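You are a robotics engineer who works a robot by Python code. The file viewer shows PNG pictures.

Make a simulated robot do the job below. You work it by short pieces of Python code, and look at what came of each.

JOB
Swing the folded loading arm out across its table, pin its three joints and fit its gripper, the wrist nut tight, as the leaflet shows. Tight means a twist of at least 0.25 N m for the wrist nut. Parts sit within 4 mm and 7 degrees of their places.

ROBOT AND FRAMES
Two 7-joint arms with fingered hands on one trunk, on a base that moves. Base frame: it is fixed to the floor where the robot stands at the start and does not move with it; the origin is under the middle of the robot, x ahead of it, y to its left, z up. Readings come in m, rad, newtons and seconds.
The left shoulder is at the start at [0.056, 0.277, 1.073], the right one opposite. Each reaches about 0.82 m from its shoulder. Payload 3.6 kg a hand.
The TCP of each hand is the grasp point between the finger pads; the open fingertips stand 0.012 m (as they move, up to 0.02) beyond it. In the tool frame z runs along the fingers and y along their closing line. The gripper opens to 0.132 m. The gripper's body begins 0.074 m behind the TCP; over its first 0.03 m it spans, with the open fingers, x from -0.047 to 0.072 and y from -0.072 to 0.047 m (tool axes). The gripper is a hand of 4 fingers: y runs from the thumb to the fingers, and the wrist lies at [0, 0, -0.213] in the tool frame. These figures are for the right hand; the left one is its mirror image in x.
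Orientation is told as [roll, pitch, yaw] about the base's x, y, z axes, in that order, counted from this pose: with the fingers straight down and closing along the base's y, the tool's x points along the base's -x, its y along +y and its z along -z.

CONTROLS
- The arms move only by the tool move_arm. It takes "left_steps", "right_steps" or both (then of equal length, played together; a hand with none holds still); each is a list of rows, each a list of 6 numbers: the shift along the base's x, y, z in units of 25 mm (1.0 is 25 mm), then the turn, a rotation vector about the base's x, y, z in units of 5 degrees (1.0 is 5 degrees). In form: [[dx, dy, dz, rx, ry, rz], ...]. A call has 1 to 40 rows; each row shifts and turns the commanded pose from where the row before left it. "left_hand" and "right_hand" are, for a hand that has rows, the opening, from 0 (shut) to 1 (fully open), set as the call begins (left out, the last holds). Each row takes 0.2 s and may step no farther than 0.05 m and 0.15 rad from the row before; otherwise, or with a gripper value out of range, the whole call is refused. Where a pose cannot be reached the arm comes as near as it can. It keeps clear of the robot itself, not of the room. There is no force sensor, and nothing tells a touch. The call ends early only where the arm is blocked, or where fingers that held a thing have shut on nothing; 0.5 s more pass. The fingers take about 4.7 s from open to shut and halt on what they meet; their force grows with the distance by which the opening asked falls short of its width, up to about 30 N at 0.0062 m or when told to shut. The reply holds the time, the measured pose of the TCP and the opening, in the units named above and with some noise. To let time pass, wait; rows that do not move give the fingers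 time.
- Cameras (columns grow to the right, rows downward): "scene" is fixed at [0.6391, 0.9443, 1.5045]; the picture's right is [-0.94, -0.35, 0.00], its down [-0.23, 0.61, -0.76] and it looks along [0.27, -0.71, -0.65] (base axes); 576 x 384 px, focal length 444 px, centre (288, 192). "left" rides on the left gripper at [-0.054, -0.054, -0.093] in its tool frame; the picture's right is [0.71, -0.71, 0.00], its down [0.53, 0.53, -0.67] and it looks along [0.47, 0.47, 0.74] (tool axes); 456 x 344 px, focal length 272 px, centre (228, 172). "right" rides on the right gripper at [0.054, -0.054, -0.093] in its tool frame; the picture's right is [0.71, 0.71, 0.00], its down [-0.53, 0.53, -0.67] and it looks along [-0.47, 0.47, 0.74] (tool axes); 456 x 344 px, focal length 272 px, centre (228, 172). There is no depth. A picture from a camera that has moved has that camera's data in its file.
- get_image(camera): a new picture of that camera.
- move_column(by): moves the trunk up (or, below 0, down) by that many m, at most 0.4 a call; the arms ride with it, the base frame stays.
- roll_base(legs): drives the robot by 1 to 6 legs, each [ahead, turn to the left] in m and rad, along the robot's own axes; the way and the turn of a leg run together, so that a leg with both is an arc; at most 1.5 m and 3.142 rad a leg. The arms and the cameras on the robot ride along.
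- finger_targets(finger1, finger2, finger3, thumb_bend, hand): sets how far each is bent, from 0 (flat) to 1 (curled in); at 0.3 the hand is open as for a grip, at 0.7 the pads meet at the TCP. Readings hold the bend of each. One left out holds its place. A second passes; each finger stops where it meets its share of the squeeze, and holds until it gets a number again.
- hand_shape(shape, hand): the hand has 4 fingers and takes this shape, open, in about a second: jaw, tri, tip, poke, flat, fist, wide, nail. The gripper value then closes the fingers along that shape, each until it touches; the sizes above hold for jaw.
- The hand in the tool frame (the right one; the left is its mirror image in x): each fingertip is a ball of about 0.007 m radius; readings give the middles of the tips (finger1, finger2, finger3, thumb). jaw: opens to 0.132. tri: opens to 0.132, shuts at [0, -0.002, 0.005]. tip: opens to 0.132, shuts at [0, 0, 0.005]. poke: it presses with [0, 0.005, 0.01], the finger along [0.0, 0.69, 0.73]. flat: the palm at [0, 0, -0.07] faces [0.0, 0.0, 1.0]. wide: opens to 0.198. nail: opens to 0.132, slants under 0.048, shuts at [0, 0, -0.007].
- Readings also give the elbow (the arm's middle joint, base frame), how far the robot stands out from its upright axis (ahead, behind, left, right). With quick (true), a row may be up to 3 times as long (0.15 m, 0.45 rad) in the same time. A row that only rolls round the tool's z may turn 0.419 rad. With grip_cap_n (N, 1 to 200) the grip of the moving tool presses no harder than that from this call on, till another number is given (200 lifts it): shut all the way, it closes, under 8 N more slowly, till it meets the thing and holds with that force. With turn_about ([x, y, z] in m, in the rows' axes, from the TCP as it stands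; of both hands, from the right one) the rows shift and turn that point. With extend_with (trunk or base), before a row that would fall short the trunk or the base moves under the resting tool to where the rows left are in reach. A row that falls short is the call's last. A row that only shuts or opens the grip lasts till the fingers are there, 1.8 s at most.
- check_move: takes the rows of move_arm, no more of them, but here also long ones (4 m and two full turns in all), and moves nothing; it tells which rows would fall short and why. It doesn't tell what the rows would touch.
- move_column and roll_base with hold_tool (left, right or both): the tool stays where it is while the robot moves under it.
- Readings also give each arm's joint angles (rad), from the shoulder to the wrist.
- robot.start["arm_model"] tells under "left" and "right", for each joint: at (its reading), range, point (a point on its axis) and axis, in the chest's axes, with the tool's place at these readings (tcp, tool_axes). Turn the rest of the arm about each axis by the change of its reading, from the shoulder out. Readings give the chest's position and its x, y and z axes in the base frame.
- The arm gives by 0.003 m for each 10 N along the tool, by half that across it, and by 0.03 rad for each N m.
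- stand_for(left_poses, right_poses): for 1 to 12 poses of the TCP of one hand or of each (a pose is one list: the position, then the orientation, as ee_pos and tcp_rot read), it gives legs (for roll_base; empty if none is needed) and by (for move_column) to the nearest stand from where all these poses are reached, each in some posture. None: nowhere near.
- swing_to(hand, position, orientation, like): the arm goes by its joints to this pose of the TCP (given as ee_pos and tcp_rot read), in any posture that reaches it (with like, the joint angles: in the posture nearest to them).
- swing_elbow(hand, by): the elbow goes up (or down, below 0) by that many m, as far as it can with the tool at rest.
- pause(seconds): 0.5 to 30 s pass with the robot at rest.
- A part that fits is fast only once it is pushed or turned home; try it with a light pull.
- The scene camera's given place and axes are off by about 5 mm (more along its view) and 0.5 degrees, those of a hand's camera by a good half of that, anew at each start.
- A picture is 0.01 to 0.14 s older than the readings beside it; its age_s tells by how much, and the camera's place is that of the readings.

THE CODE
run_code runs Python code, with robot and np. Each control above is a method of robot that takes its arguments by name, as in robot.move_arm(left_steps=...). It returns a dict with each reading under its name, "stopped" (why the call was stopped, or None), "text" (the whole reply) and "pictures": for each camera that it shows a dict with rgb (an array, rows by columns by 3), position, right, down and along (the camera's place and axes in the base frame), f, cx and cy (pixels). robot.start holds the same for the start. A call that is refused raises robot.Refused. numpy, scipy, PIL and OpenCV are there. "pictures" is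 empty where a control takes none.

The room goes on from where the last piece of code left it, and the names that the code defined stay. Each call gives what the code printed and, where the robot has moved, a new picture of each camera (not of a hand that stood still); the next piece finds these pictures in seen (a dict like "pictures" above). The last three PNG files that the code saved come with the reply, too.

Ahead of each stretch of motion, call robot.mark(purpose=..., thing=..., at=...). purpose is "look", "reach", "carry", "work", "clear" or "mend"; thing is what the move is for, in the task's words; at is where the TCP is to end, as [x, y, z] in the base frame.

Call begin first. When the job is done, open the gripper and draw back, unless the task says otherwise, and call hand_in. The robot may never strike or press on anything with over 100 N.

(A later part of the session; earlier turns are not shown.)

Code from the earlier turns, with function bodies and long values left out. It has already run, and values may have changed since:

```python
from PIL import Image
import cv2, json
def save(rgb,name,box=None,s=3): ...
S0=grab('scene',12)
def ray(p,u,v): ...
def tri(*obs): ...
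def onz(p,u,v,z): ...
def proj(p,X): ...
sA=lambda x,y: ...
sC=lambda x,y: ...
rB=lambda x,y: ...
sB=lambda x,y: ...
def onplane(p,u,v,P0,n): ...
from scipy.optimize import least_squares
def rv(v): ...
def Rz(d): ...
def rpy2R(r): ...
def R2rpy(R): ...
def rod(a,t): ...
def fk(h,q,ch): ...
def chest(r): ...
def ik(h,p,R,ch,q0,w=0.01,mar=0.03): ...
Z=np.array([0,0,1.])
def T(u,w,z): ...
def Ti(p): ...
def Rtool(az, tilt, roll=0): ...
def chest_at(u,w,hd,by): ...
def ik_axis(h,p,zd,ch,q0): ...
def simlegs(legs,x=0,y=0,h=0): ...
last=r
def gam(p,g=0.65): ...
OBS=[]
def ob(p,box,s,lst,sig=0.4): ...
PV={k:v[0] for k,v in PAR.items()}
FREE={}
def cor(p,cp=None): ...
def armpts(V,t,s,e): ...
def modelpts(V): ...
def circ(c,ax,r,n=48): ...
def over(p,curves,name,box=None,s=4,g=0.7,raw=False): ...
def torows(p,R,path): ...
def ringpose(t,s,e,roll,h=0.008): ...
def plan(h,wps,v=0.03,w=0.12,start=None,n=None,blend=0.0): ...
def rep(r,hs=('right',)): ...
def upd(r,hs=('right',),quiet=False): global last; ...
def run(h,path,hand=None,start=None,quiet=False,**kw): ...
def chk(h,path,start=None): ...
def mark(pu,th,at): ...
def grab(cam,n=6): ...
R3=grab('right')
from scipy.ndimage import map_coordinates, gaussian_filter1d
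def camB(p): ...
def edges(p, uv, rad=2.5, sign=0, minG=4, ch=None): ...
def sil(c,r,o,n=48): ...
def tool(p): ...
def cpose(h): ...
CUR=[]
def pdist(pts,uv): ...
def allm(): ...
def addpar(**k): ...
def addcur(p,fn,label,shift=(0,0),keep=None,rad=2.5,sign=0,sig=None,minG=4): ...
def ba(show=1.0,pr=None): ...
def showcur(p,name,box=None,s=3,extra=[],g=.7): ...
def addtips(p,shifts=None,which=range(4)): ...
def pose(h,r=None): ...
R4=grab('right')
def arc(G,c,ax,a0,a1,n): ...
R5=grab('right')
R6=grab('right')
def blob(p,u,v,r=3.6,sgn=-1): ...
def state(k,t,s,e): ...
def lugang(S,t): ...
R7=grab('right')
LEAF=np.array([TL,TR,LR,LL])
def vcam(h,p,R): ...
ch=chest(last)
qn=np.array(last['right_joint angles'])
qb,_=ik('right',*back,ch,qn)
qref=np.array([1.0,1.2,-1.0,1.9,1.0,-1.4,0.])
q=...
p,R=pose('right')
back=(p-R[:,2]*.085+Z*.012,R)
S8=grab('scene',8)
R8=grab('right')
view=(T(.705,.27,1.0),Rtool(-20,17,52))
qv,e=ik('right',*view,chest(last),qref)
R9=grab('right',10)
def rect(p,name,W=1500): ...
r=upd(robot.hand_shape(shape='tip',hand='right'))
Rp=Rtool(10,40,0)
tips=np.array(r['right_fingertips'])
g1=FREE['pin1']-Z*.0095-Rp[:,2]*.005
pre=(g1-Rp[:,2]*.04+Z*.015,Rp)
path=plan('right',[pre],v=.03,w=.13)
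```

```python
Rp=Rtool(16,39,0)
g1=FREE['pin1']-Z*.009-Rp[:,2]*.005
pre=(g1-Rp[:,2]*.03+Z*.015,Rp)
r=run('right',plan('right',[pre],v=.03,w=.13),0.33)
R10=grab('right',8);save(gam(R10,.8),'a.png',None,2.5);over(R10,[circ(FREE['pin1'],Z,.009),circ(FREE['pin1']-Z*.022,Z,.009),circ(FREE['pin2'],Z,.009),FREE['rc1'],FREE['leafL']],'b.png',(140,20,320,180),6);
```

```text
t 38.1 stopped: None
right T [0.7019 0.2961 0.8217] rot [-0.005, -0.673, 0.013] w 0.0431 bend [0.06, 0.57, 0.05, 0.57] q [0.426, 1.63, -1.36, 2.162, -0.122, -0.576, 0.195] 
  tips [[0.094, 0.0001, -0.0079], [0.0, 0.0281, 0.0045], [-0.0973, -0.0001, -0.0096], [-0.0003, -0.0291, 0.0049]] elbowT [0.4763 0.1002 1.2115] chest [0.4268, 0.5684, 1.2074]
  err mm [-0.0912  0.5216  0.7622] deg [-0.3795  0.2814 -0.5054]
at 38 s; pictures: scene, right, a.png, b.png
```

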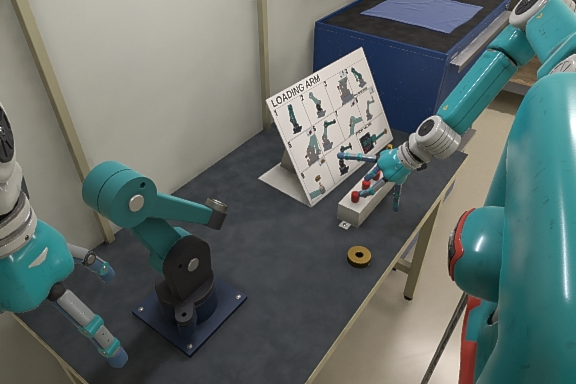

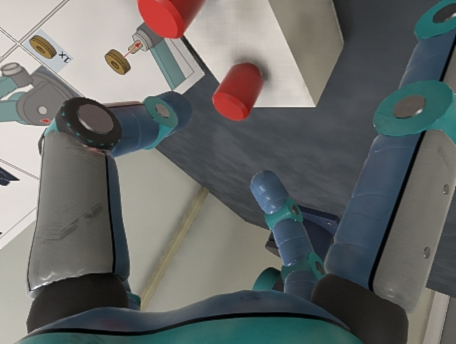

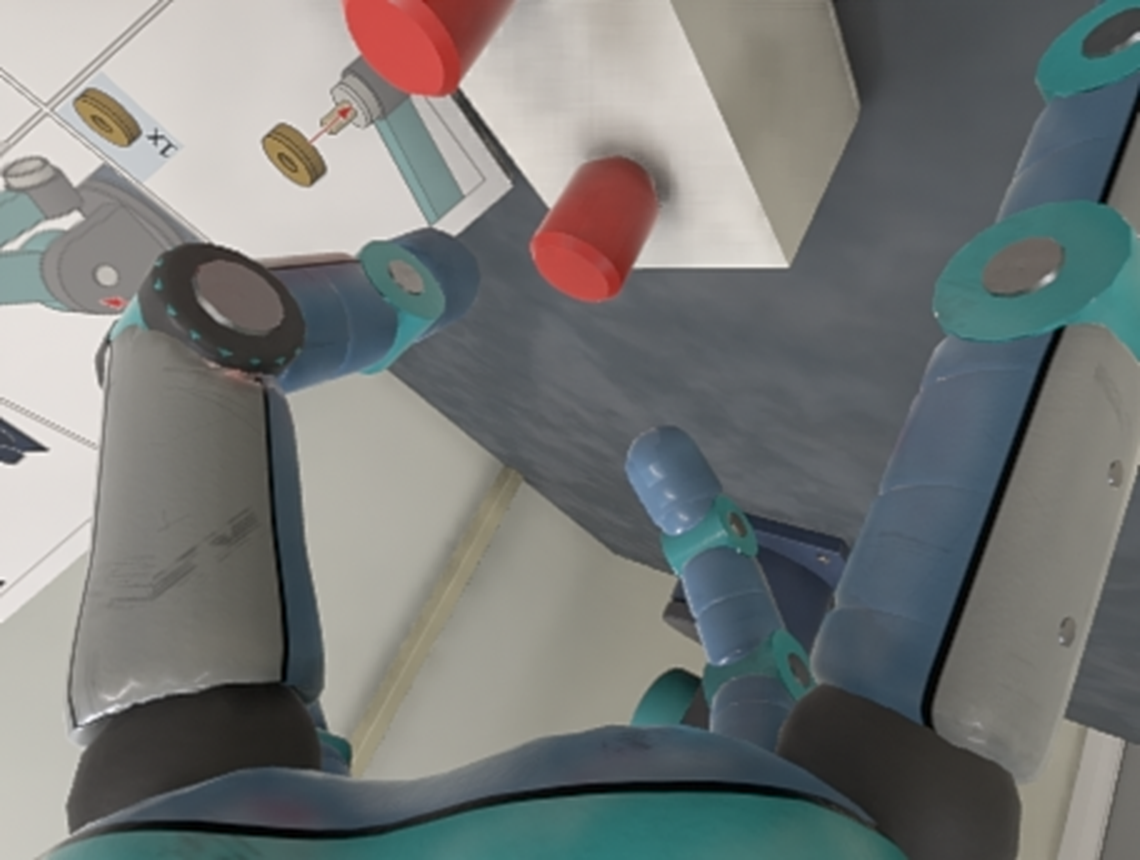

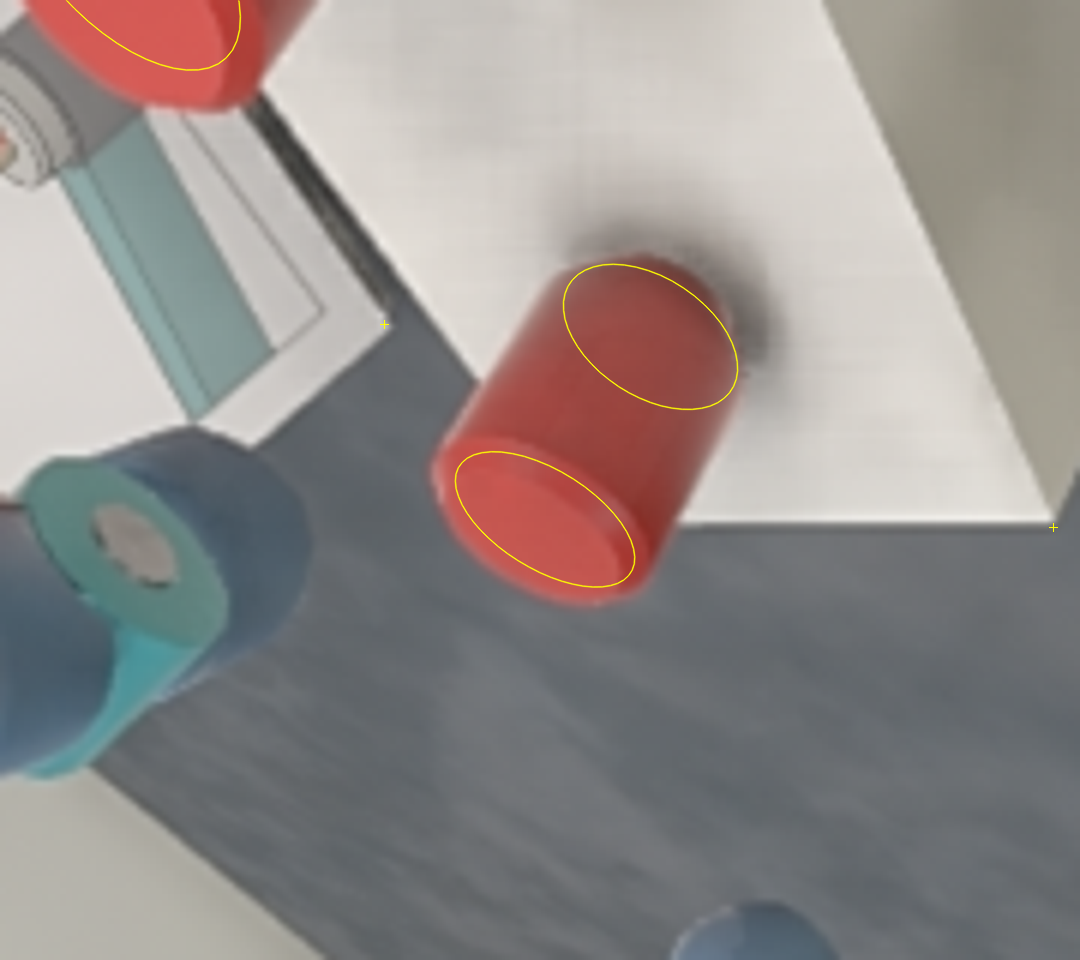

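```python
from scipy.spatial import ConvexHull
def hull(X,q):
    i=ConvexHull(proj(q,X)).vertices;return X[np.r_[i,i[0]]]
addpar(pr=(.011,.001),ph=(.024,.003),pc=(.0015,.0005),pc2=(.002,.001))
def head(top,ax,V=None):
    V=V or PV
    return np.vstack([circ(top,ax,V['pr']-V['pc'],32),circ(top-ax*V['pc'],ax,V['pr'],32),circ(top-ax*(V['ph']-V['pc2']),ax,V['pr'],32),circ(top-ax*V['ph'],ax,V['pr']-V['pc2'],32)])
def redout(p,uv,s=4,step=2.5):
    a=cv2.resize(np.asarray(p['rgb'],np.float32),None,fx=s,fy=s,interpolation=cv2.INTER_LINEAR)
    m=((a[...,0]-np.maximum(a[...,1],a[...,2]))/(a[...,0]+15)>.28).astype(np.uint8)
    n,lab=cv2.connectedComponents(m);l=lab[int(uv[1]*s),int(uv[0]*s)];assert l>0
    c=max(cv2.findContours((lab==l).astype(np.uint8),cv2.RETR_EXTERNAL,cv2.CHAIN_APPROX_NONE)[0],key=len)[:,0].astype(float)
    c=(gaussian_filter1d(c,4,axis=0,mode='wrap')[::int(step*s)]+.5)/s
    return edges(p,c,1.2)
def addhead(p,n,keep=None):
    pts=redout(p,proj(cor(p),FREE[n]))
    if keep: pts=pts[keep(pts)]
    CUR.append((p,pts,lambda V,m,q:hull(head(m[n],Z,V),q),.3*np.sqrt(len(pts)/3),n))
addhead(R10,'pin1');addhead(R10,'pin2');addhead(R9,'pin3')
for n in ['pin1','pin2','pin3']: addhead(S0,n)
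ob(R10,(140,20),6,[('rc1',1057,522),('leafL',392,323)]);ob(R10,(0,0),2.5,[('bolt1',823,558)],.6)
ba(pr=['pr','ph','pc','pc2','cx','cy','zl','tl']);showcur(R10,'a.png',(120,0,330,180),5)
for n in ['pin1','pin2','pin3']: print(Ti(FREE[n]))
```

```text
cx=1.0282(0.0003) cy=0.4878(0.0003) zl=0.7793(0.0008) tl=0.0175(0.0006) pr=0.0106(0.0001) ph=0.0260(0.0012) pc=0.0011(0.0004) pc2=0.0031(0.0012)
scene [ 2.2072 -0.2911  7.2642] [0.0351 0.0626 0.224 ]
right [1.398  0.9055 0.0179] [-0.0662  0.0535 -0.4851]
left [0. 0. 0.] [0. 0. 0.]
rms 0.7888438808330819 [('right', 'pin2', [0.3, 1.0]), ('right', 'pin3', [-1.0, 0.0]), ('right', 'pin2', [0.3, 1.4]), ('right', 'ring@0', [0.7, 1.0]), ('right', 'tlug@1', [-0.2, -1.8])]
tip1:0.26 tip2:0.61 tip3:0.46 ring:0.28 ring:0.58 ring:0.33 ring:0.14 hub:0.79 pin1:0.68 pin2:0.50 pin3:0.53 pin1:0.21 pin2:0.31 pin3:0.28
[0.7229 0.2992 0.7897]
[0.7221 0.2451 0.7896]
[0.723  0.1875 0.7893]
at 38 s; pictures: a.png
```

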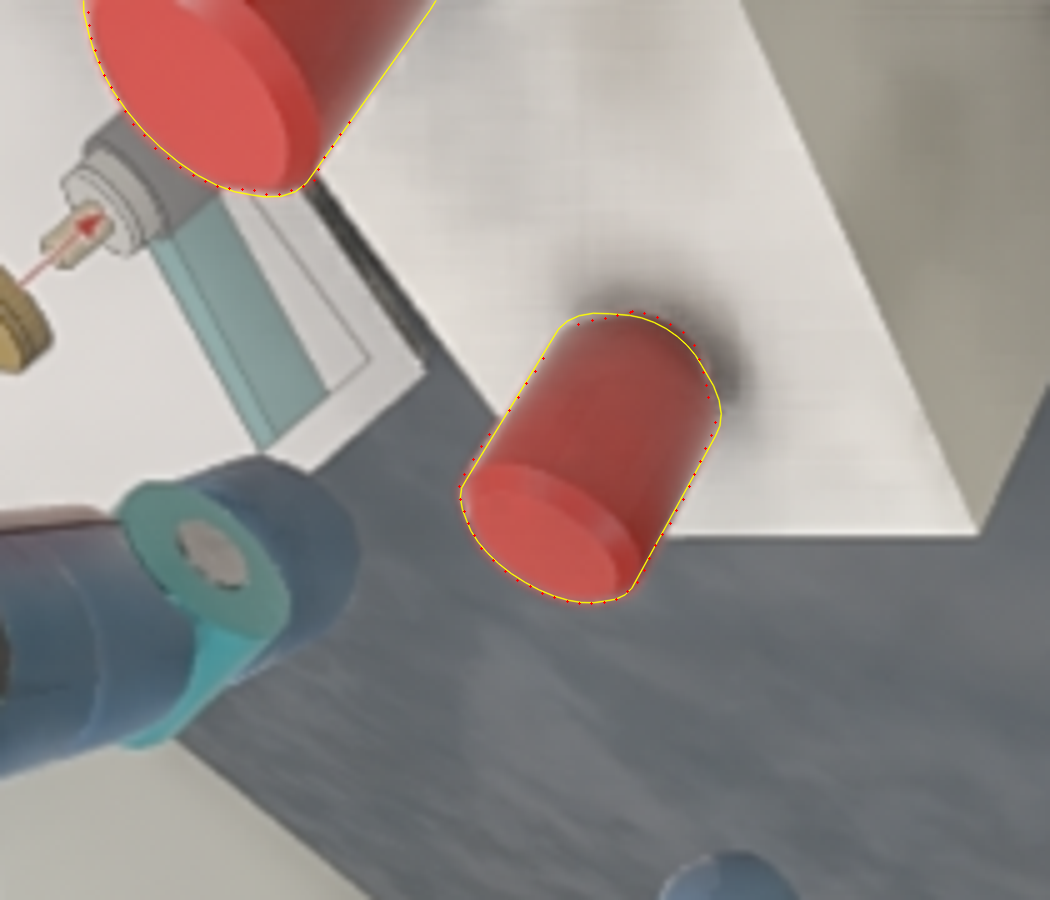

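```python
tipc=T(.7230,.2995,.7795)
g1=tipc-Rp[:,2]*.005
r=run('right',plan('right',[(g1,Rp)],v=.012))
R11=grab('right',6);p,R=tool(R11);print('pin in tool',R.T@(tipc-p))
over(R11,[hull(head(T(.7230,.2995,.789),Z),cor(R11)),tipc,p+R[:,2]*.005]+[sil(p+R@np.array(t),.007,cor(R11)['position']) for t in last['right_fingertips']],'a.png',(130,60,330,240),5);
```

```text
t 39.7 stopped: None
right T [0.7196 0.2996 0.7853] rot [0.004, -0.688, 0.018] w 0.0431 bend [0.06, 0.57, 0.05, 0.57] q [0.401, 1.504, -1.344, 2.011, -0.178, -0.536, 0.208] 
  tips [[0.094, 0.0001, -0.0079], [0.0, 0.0281, 0.0045], [-0.0973, -0.0001, -0.0096], [-0.0003, -0.0291, 0.0049]] elbowT [0.4823 0.1068 1.1722] chest [0.4269, 0.5684, 1.2075]
  err mm [-0.1397  0.4614 -1.348 ] deg [ 0.1797 -0.2749  0.1086]
pin in tool [-0.0008 -0.0005  0.004 ]
at 40 s; pictures: scene, right, a.png
```

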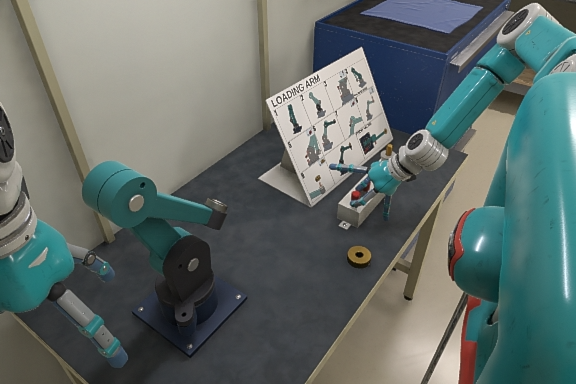

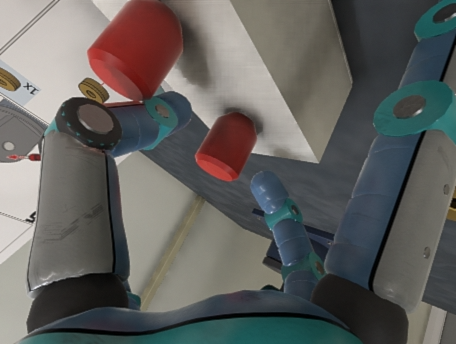

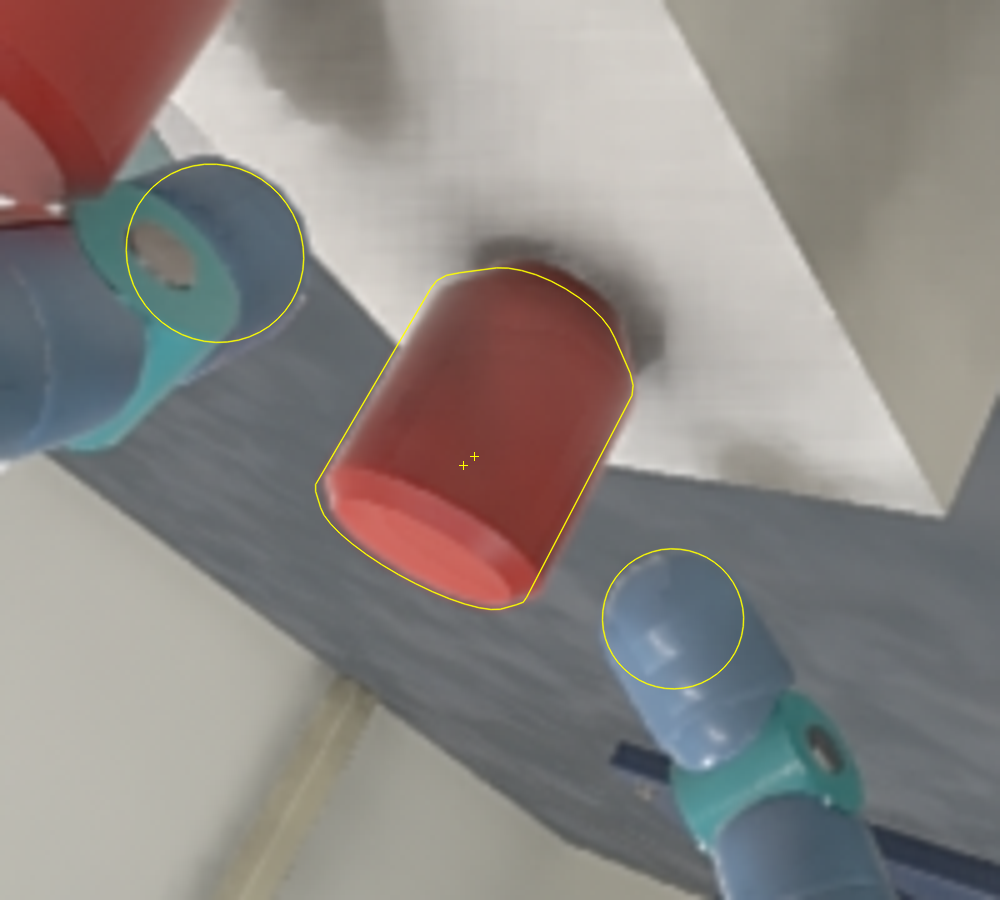

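```python
r=upd(robot.move_arm(right_steps=[[0]*6],right_hand=0.0,grip_cap_n=24))
R12=grab('right',6);p,R=pose('right')
save(gam(R12,.8),'b.png',(130,40,330,240),4)
if r['right_gripper_width']>.012:
    mark('carry','pin (turret)',allm()['blug']+Z*.035)
    r=run('right',plan('right',[(p+Z*.075,R)],v=.014))
    R13=grab('right',8);save(gam(R13,.8),'a.png',(150,30,330,220),5)
```

```text
t 41.6 stopped: None
right T [0.7199 0.2995 0.7855] rot [0.004, -0.688, 0.018] w 0.0168 bend [0.17, 0.65, 0.16, 0.65] q [0.403, 1.504, -1.344, 2.011, -0.176, -0.536, 0.208] 
  tips [[0.0849, -0.0005, -0.0012], [-0.0005, 0.0159, 0.0056], [-0.0865, -0.0008, -0.0021], [0.0003, -0.0131, 0.0051]] elbowT [0.4823 0.1068 1.1722] chest [0.4269, 0.5683, 1.2074]
t 43.5 stopped: None
right T [0.7192 0.3008 0.8603] rot [0.004, -0.688, 0.017] w 0.0168 bend [0.27, 0.65, 0.28, 0.65] q [0.506, 1.707, -1.342, 2.213, 0.021, -0.543, 0.11] 
  tips [[0.0761, -0.0004, 0.0038], [-0.0005, 0.0159, 0.0056], [-0.0753, 0.0001, 0.0035], [0.0003, -0.0131, 0.0051]] elbowT [0.4724 0.0987 1.2351] chest [0.4269, 0.5684, 1.2074]
  err mm [-1.1688  0.0525  1.6901] deg [0.1395 0.0031 0.0377]
at 44 s; pictures: scene, right, b.png, a.png
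```

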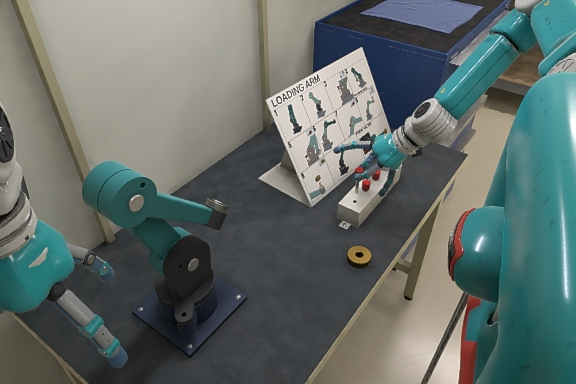

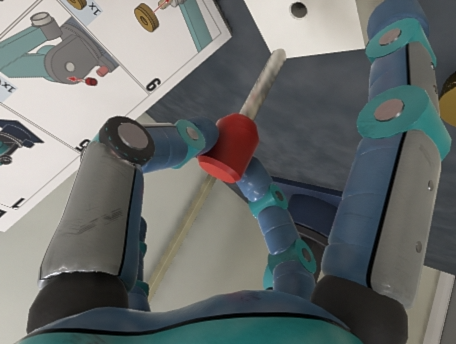

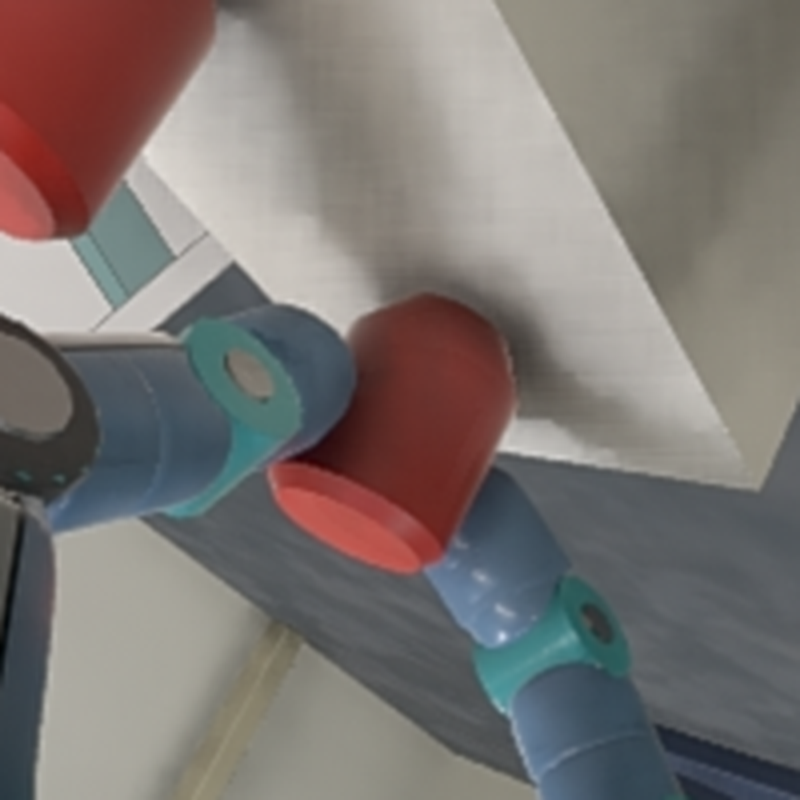

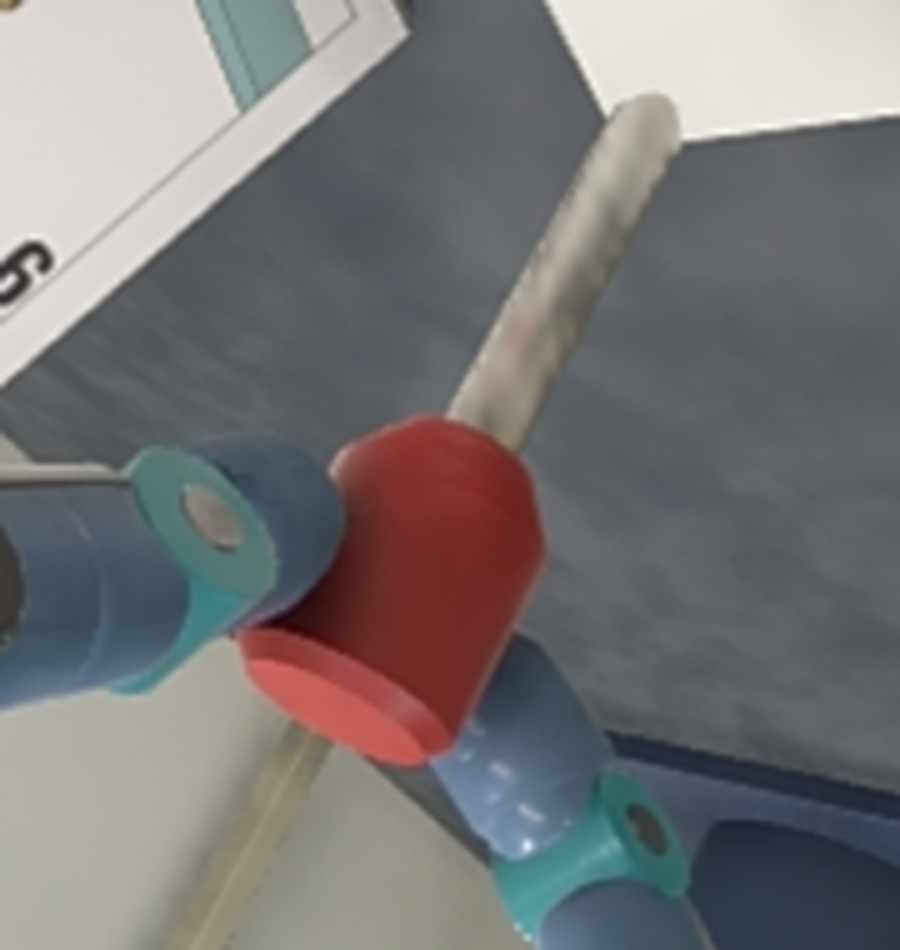

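```python
PIN=dict(r=.0108,h=.027,c=.0015,c2=.006,r2=.0065,rs=.0038,L=.05)
def headX(top,ax,P=None):
    P=P or PIN
    return np.vstack([circ(top,ax,P['r']-P['c'],40),circ(top-ax*P['c'],ax,P['r'],40),circ(top-ax*(P['h']-P['c2']),ax,P['r'],40),circ(top-ax*P['h'],ax,P['r2'],40)])
def shaftX(top,ax,P=None):
    P=P or PIN
    return np.vstack([circ(top-ax*.01,ax,P['rs'],24),circ(top-ax*(P['h']+P['L']-.0015),ax,P['rs'],24),circ(top-ax*(P['h']+P['L']),ax,P['rs']-.0012,24)])
def resamp(uv,step=2.):
    s=np.r_[0,np.cumsum(np.linalg.norm(np.diff(uv,axis=0),axis=1))];t=np.arange(0,s[-1],step);return np.c_[np.interp(t,s,uv[:,0]),np.interp(t,s,uv[:,1])]
p,R=tool(R13);top=T(.723,.3005,.7885)-tool(R12)[0]+p
S13=grab('scene',8)
over(R13,[hull(headX(top,Z),cor(R13)),hull(shaftX(top,Z),cor(R13))],'b.png',(150,30,330,220),4)
PT=R.T@(top-p);PA=R.T@Z
HT=allm()['blug']+Z*PV['tl'];print(Ti(HT))
Ri=Rz(2)@R
def pinpose(H,ax,gap,R): return (H+ax*(gap+PIN['h']+PIN['L'])-R@PT,R)
tg=pinpose(HT,Z,.016,Ri);via=(tg[0]+T(-.085,-.022,.005),Ri)
path=plan('right',[via,tg],v=.035,blend=1.0);print(len(path),chk('right',path));print(Ti(np.array([a for a,_ in path]))[-8:])
r=run('right',path)
R14=grab('right',8);S14=grab('scene',8);p,R=tool(R14);top=p+R@PT;ax=R@PA
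over(R14,[hull(headX(top,ax),cor(R14)),hull(shaftX(top,ax),cor(R14)),circ(HT,Z,.005)],'a.png',(170,0,350,200),5)
over(S14,[hull(shaftX(top,ax),cor(S14))],'c.png',(130,230,260,340),8);
```

```text
[0.8109 0.7937 0.7967]
18 every row is in reach
right fingertips at the last pose, as now bent (base frame): [[0.93, 0.554, 0.833], [0.988, 0.572, 0.88], [1.047, 0.561, 0.928], [0.99, 0.545, 0.88]]
[[0.722  0.6483 0.8809]
 [0.7223 0.6833 0.8831]
 [0.7226 0.7182 0.8853]
 [0.7259 0.7508 0.8871]
 [0.7431 0.7725 0.8872]
 [0.7743 0.7834 0.8855]
 [0.7982 0.7896 0.8841]
 [0.8081 0.7921 0.8835]]
t 47.5 stopped: None
right T [0.8083 0.7932 0.8824] rot [0.002, -0.685, 0.056] w 0.0168 bend [0.28, 0.65, 0.28, 0.65] q [1.141, 0.255, -1.26, 1.368, 0.475, -1.276, -0.229] 
  tips [[0.0748, -0.0004, 0.0043], [-0.0005, 0.0159, 0.0056], [-0.0753, 0.0001, 0.0035], [0.0003, -0.0131, 0.0051]] elbowT [0.6407 0.4663 1.084 ] chest [0.4275, 0.5683, 1.2043]
  err mm [ 1.011   0.3174 -2.1806] deg [-0.0857  0.0773  0.3238]
at 48 s; pictures: scene, right, b.png, a.png, c.png
```

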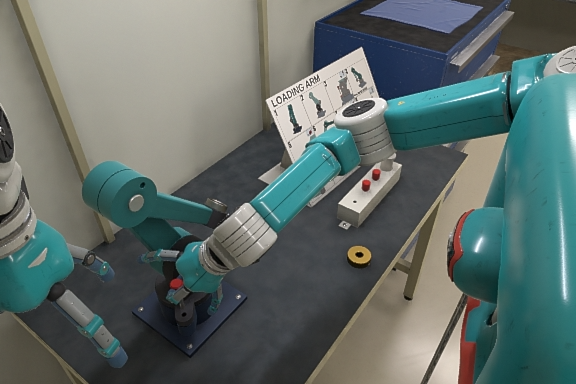

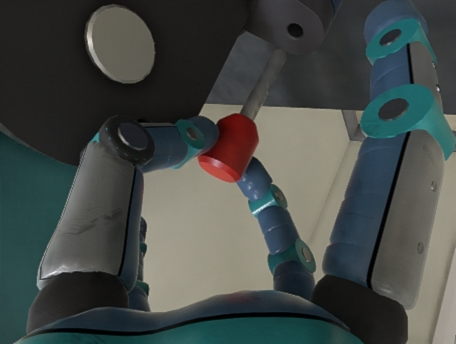

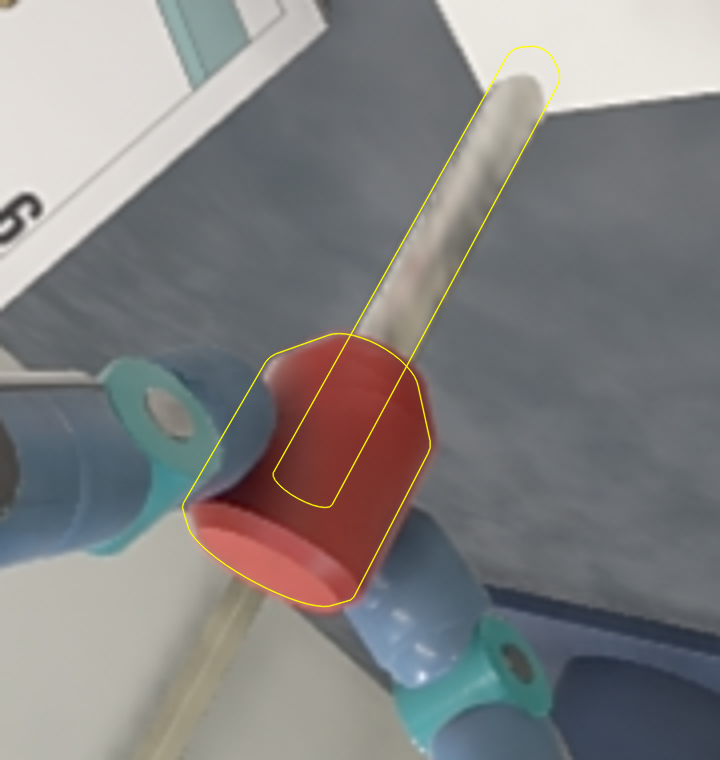

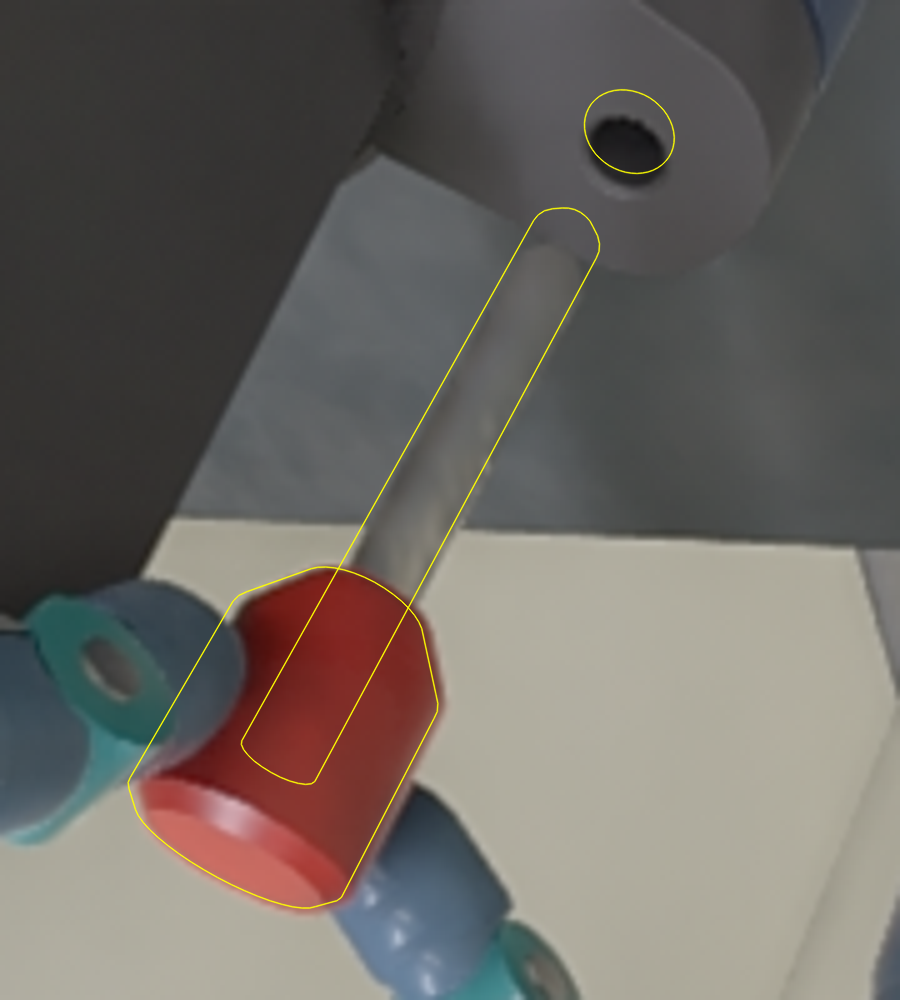

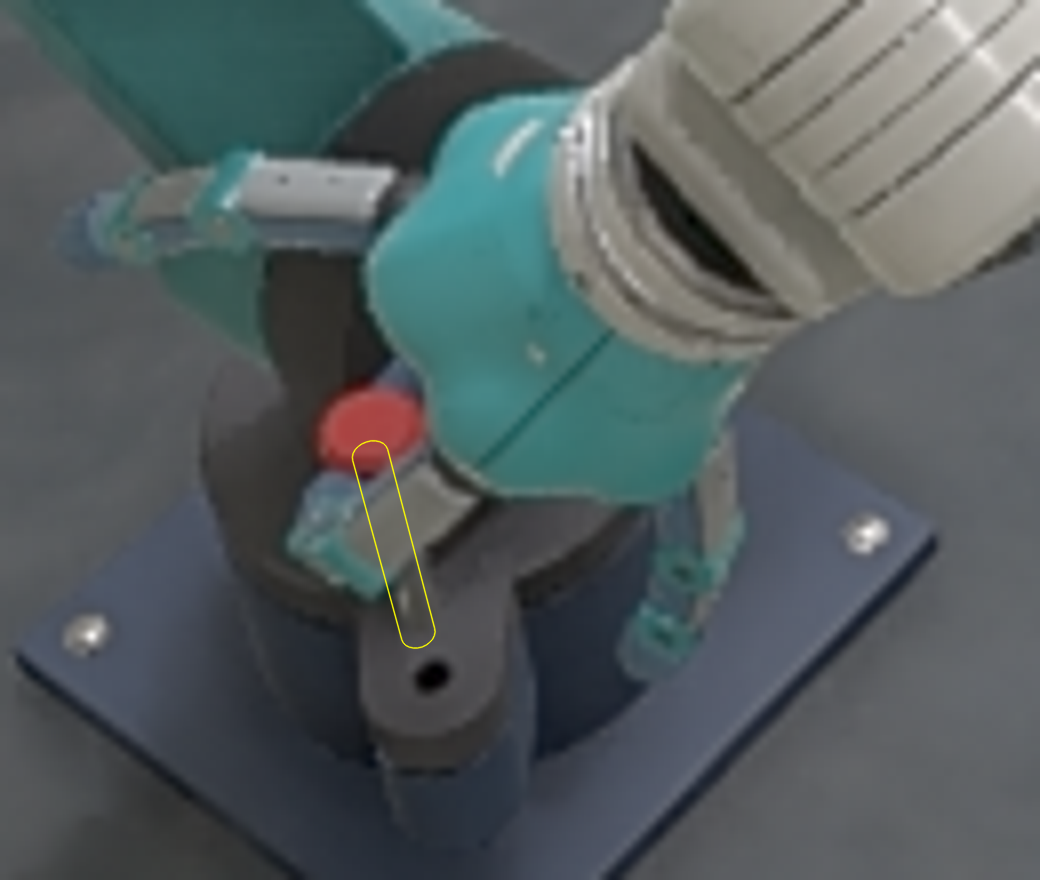

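```python
state('3',254.7,110,-155)
u,v=blob(S8,*proj(cor(S8),HT));OBS.append((S8,u,v,'tlug@3',.15));print(u,v,blob(S14,u,v))
addpar(rb=(.0042,.0005),rc=(.012,.002))
addcur(R14,lambda V,m,q:circ(m['tlug@3'],Z,V['rb'],24),'lughole',(-.6,3.6),rad=2)
uv=proj(cor(R14),circ(allm()['scapF@3'],allm()['n@3'],.012));print(uv.min(0),uv.max(0))
def stretch(p,box,s,name,lo=None,hi=None):
    a=np.asarray(p['rgb'])[box[1]:box[3],box[0]:box[2]];lo=np.percentile(a,1) if lo is None else lo;hi=np.percentile(a,97) if hi is None else hi
    a=cv2.resize(a.astype(np.float32),None,fx=s,fy=s,interpolation=cv2.INTER_CUBIC);Image.fromarray(np.clip((a-lo)/(hi-lo)*255,0,255).astype(np.uint8)).save(name)
S14=grab('scene',25)
stretch(S14,(168,290,200,326),25,'a.png',10,80)
showcur(R14,'b.png',(60,0,340,110),5,[circ(allm()['scapF@3'],allm()['n@3'],.012)],.55)
over(R8,[circ(allm()['ring@3'],allm()['up@3'],.0202),circ(HT,Z,.0042)],'c.png',(150,0,310,150),6);
```

```text
183.98917420425346 314.54114476888105 (np.float64(184.05338612779906), np.float64(314.68004733296925))
[84.3081  1.2731] [150.0304  76.8358]
at 48 s; pictures: a.png, b.png, c.png
```

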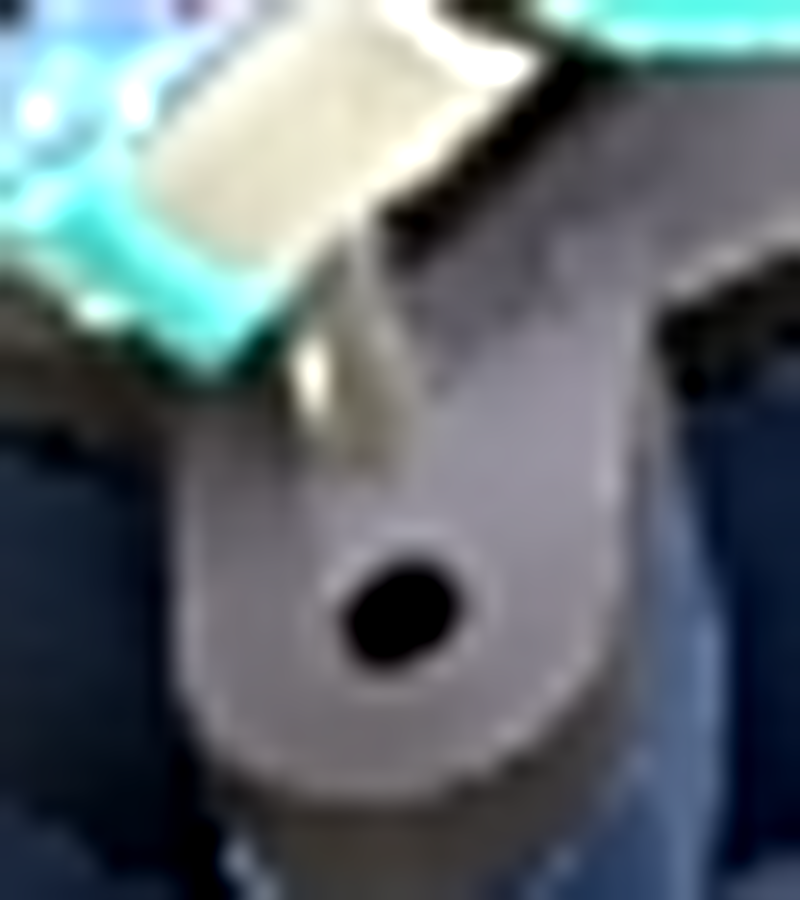

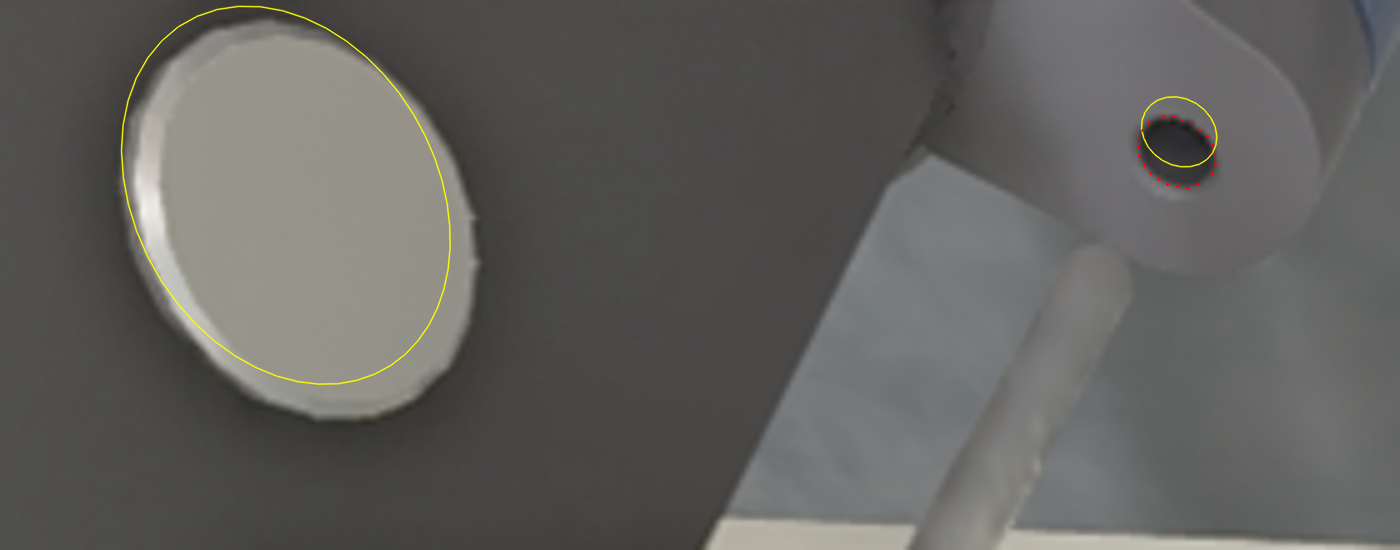

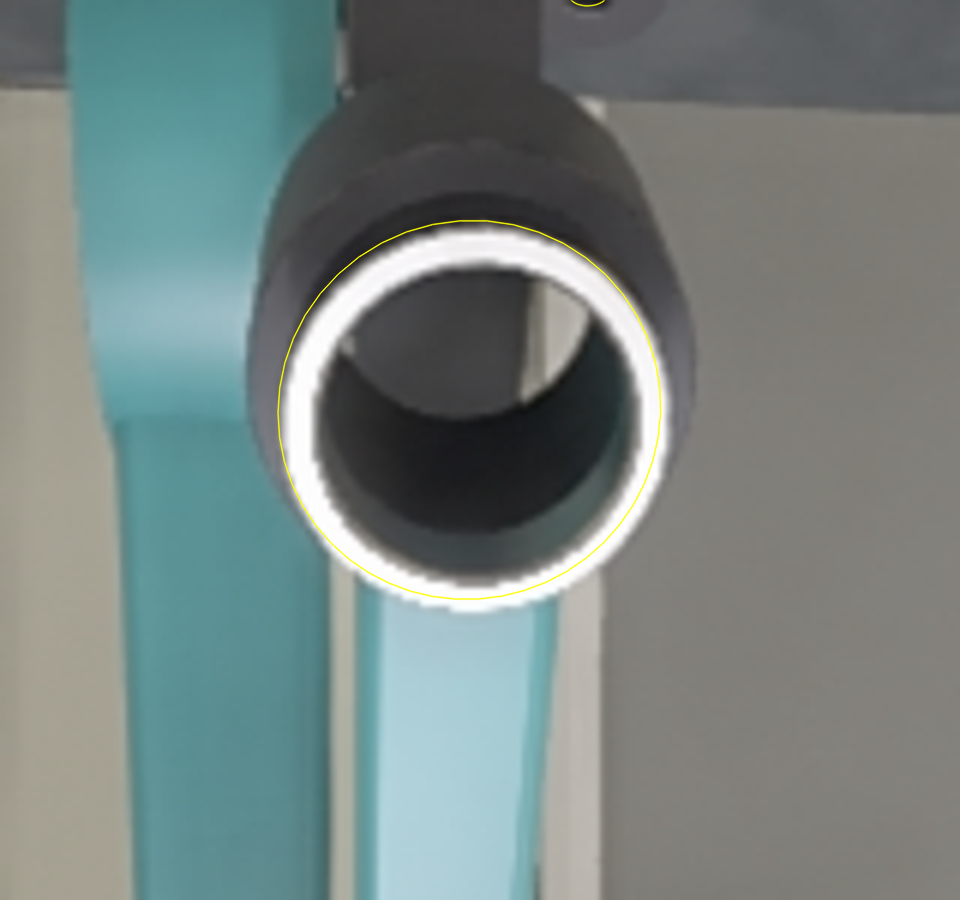

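```python
def jac(p,X):
    q=cor(p);return np.stack([(proj(q,X+e*5e-4)-proj(q,X-e*5e-4))/1e-3 for e in np.eye(3)],1)
def reloff(H,*obs):
    # obs: (pic, uv_tip, uv_hole, sigma)
    f=lambda d:np.concatenate([(proj(cor(p),H+d)-proj(cor(p),H)-(np.array(a)-b))/s for p,a,b,s in obs])
    s=least_squares(f,np.zeros(3),x_scale=1e-3);return s.x,s.fun
d,res=reloff(HT,(S14,(182.3,307.5),(184.0,314.6),.3),(R14,(281,53.6),(295.4,30.4),.5));print(Ti(d)*1000,res)
# fit of the pin in the hand
def fitpin(p,top,ax,keepH=None,free=(),prior=.001,rad=2.5):
    q=cor(p);P=dict(PIN);hp=redout(p,proj(q,top-ax*.012))
    e1=np.cross(ax,q['along']);e1/=np.linalg.norm(e1);e2=np.cross(ax,e1)
    def un(x):
        a=ax+e1*x[3]+e2*x[4];P2=dict(P);P2.update({k:P[k]+x[5+i] for i,k in enumerate(free)});return top+x[:3],a/np.linalg.norm(a),P2
    x=np.zeros(5+len(free))
    for it in range(3):
        t,a,P2=un(x);hu=proj(q,hull(headX(t,a,P2),q));su=resamp(proj(q,hull(shaftX(t,a,P2),q)),1.5)
        sp=edges(p,su,rad if it==0 else 1.5,minG=3);sp=sp[[cv2.pointPolygonTest(hu.astype(np.float32),tuple(map(float,s)),True)<-3 for s in sp]]
        h2=hp[np.abs(pdist(hp,hu))<(4 if it==0 else 1.3)]
        def f(x):
            t,a,P2=un(x);return np.r_[pdist(h2,proj(q,hull(headX(t,a,P2),q))),pdist(sp,proj(q,hull(shaftX(t,a,P2),q))),x[:3]/prior,x[3:5]/.03,x[5:]/.003]
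        s=least_squares(f,x,loss='soft_l1',f_scale=.4,x_scale='jac');x=s.x
    return un(x)
PIN['L']=.044
p,R=tool(R13);t,a,P2=fitpin(R13,p+R@PT,R@PA,free=('r','h','c','c2','r2','rs','L'));print(Ti(t-p-R@PT)*1000,Ti(a),P2)
over(R13,[hull(headX(t,a,P2),cor(R13)),hull(shaftX(t,a,P2),cor(R13))],'b.png',(150,30,330,220),4)
PT2=R.T@(t-p);PA2=R.T@a
p,R=tool(R14);tip=p+R@(PT2-PA2*(P2['h']+P2['L']));print(Ti(tip-HT)*1000,proj(cor(R14),tip),proj(cor(S14),tip))
over(S14,[hull(headX(p+R@PT2,R@PA2,P2),cor(S14)),hull(shaftX(p+R@PT2,R@PA2,P2),cor(S14)),HT],'a.png',(160,270,200,325),16,.5);
for pp in [R3,R4,R5,R6,R7,R8,R9,R10,R11,R12,R13,R14]:
    rr=pp['rd'];f_=fk('right',rr['right_joint angles'],chest(rr))[0];print((tool(pp)[0]-rr['right_ee_pos'])*1000,(f_-rr['right_ee_pos'])*1000,rr['chest position'])
```

```text
[ 0.2344 -1.1668 18.4671] [ 1.7198  2.2293 -1.2064  0.3621]
[-0.3262  0.5597  0.505 ] [-0.0058  0.0071  1.    ] {'r': np.float64(0.010927560973163686), 'h': np.float64(0.02762774976491214), 'c': np.float64(0.0023245720222770465), 'c2': np.float64(0.005753868065741501), 'r2': np.float64(0.007084089452902336), 'rs': np.float64(0.0036425246365997554), 'L': np.float64(0.04528419427872299)}
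[ 1.0109  0.2782 18.4093] [280.4839  52.2893] [181.9476 308.2309]
[ 0.1319 -0.6593 -1.4458] [-1.9777  0.7169  1.711 ] [0.4259, 0.5677, 1.2048]
[ 0.6021  0.0114 -0.8061] [-1.9514  1.6029  1.4904] [0.4261, 0.5676, 1.2048]
[-0.9824 -1.118  -1.1209] [-2.0227 -0.4004  0.6031] [0.4275, 0.5677, 1.2062]
[ 0.0533 -2.0023 -1.6686] [-1.1817  0.1243  0.9966] [0.4261, 0.5689, 1.2044]
[-0.1677 -0.7262  0.1374] [-0.5288  1.4197  3.6708] [0.4276, 0.5687, 1.2073]
[-1.1863 -1.057  -1.0009] [-2.0842 -0.0399  0.4967] [0.4267, 0.5672, 1.2037]
[ 0.2369 -1.4037 -1.7728] [-0.1128  1.4335  2.3172] [0.4269, 0.5684, 1.2074]
[-0.2405 -1.4329 -0.3274] [-1.0479  0.0699  2.607 ] [0.4268, 0.5684, 1.2074]
[ 0.1191 -0.5045 -3.2622] [-0.8579  0.2922  1.6606] [0.4269, 0.5684, 1.2075]
[ 0.0579 -0.5528 -3.2313] [-0.4104  0.4208  1.8367] [0.4269, 0.5683, 1.2074]
[-0.6574 -1.5996 -1.3412] [-0.6435  0.4638  2.5694] [0.4269, 0.5684, 1.2074]
[ 0.5235 -0.9586 -1.0709] [-0.3798  0.3304  0.8651] [0.4275, 0.5683, 1.2043]
at 48 s; pictures: b.png, a.png
```

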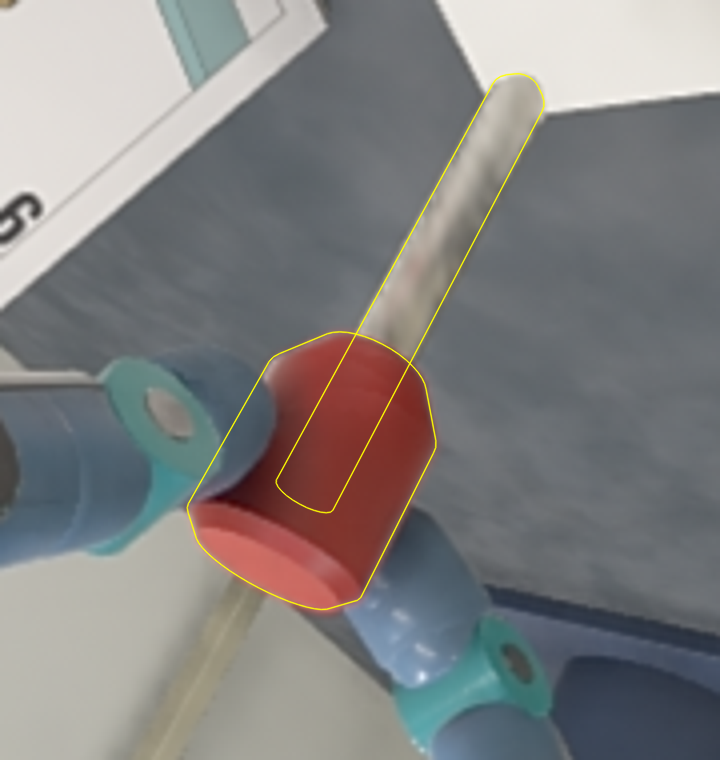

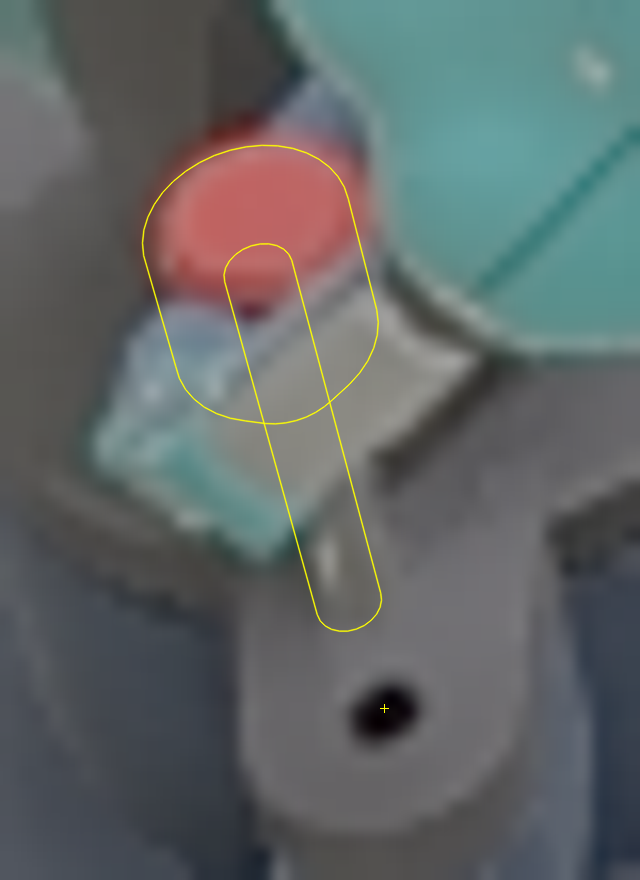

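```python
PIN.update({k:float(v) for k,v in P2.items()});PT,PA=PT2,PA2
d,res=reloff(HT,(S14,(181.95+.9,308.23-1.2),(184.0,314.6),.3),(R14,(280.5,52.3),(295.4,30.4),.3));print(Ti(d)*1000,res)
p,R=pose('right');tg=(p+T(-.0002,.0019,-.0135),R)
r=run('right',plan('right',[tg],v=.006))
R15=grab('right',12);S15=grab('scene',25)
stretch(S15,(168,290,200,326),20,'a.png',10,80);stretch(R15,(250,20,310,85),14,'b.png')
p,R=tool(R15);over(S15,[hull(headX(p+R@PT,R@PA),cor(S15)),hull(shaftX(p+R@PT,R@PA),cor(S15)),HT],'c.png',(160,270,200,325),16,.5);
```

```text
[-0.2898 -2.2725 18.798 ] [ 1.9428  2.5133 -0.809   0.243 ]
t 49.1 stopped: None
right T [0.8088 0.7963 0.8708] rot [0.002, -0.685, 0.056] w 0.0167 bend [0.28, 0.65, 0.28, 0.65] q [1.129, 0.234, -1.272, 1.33, 0.457, -1.251, -0.225] 
  tips [[0.0748, -0.0004, 0.0043], [-0.0005, 0.0159, 0.0056], [-0.0753, 0.0001, 0.0035], [0.0003, -0.0131, 0.0051]] elbowT [0.6394 0.4701 1.0804] chest [0.4275, 0.5683, 1.2043]
  err mm [-0.5864  0.6429  1.3921] deg [-0.0134 -0.1551 -0.0034]
at 49 s; pictures: scene, right, a.png, b.png, c.png
```

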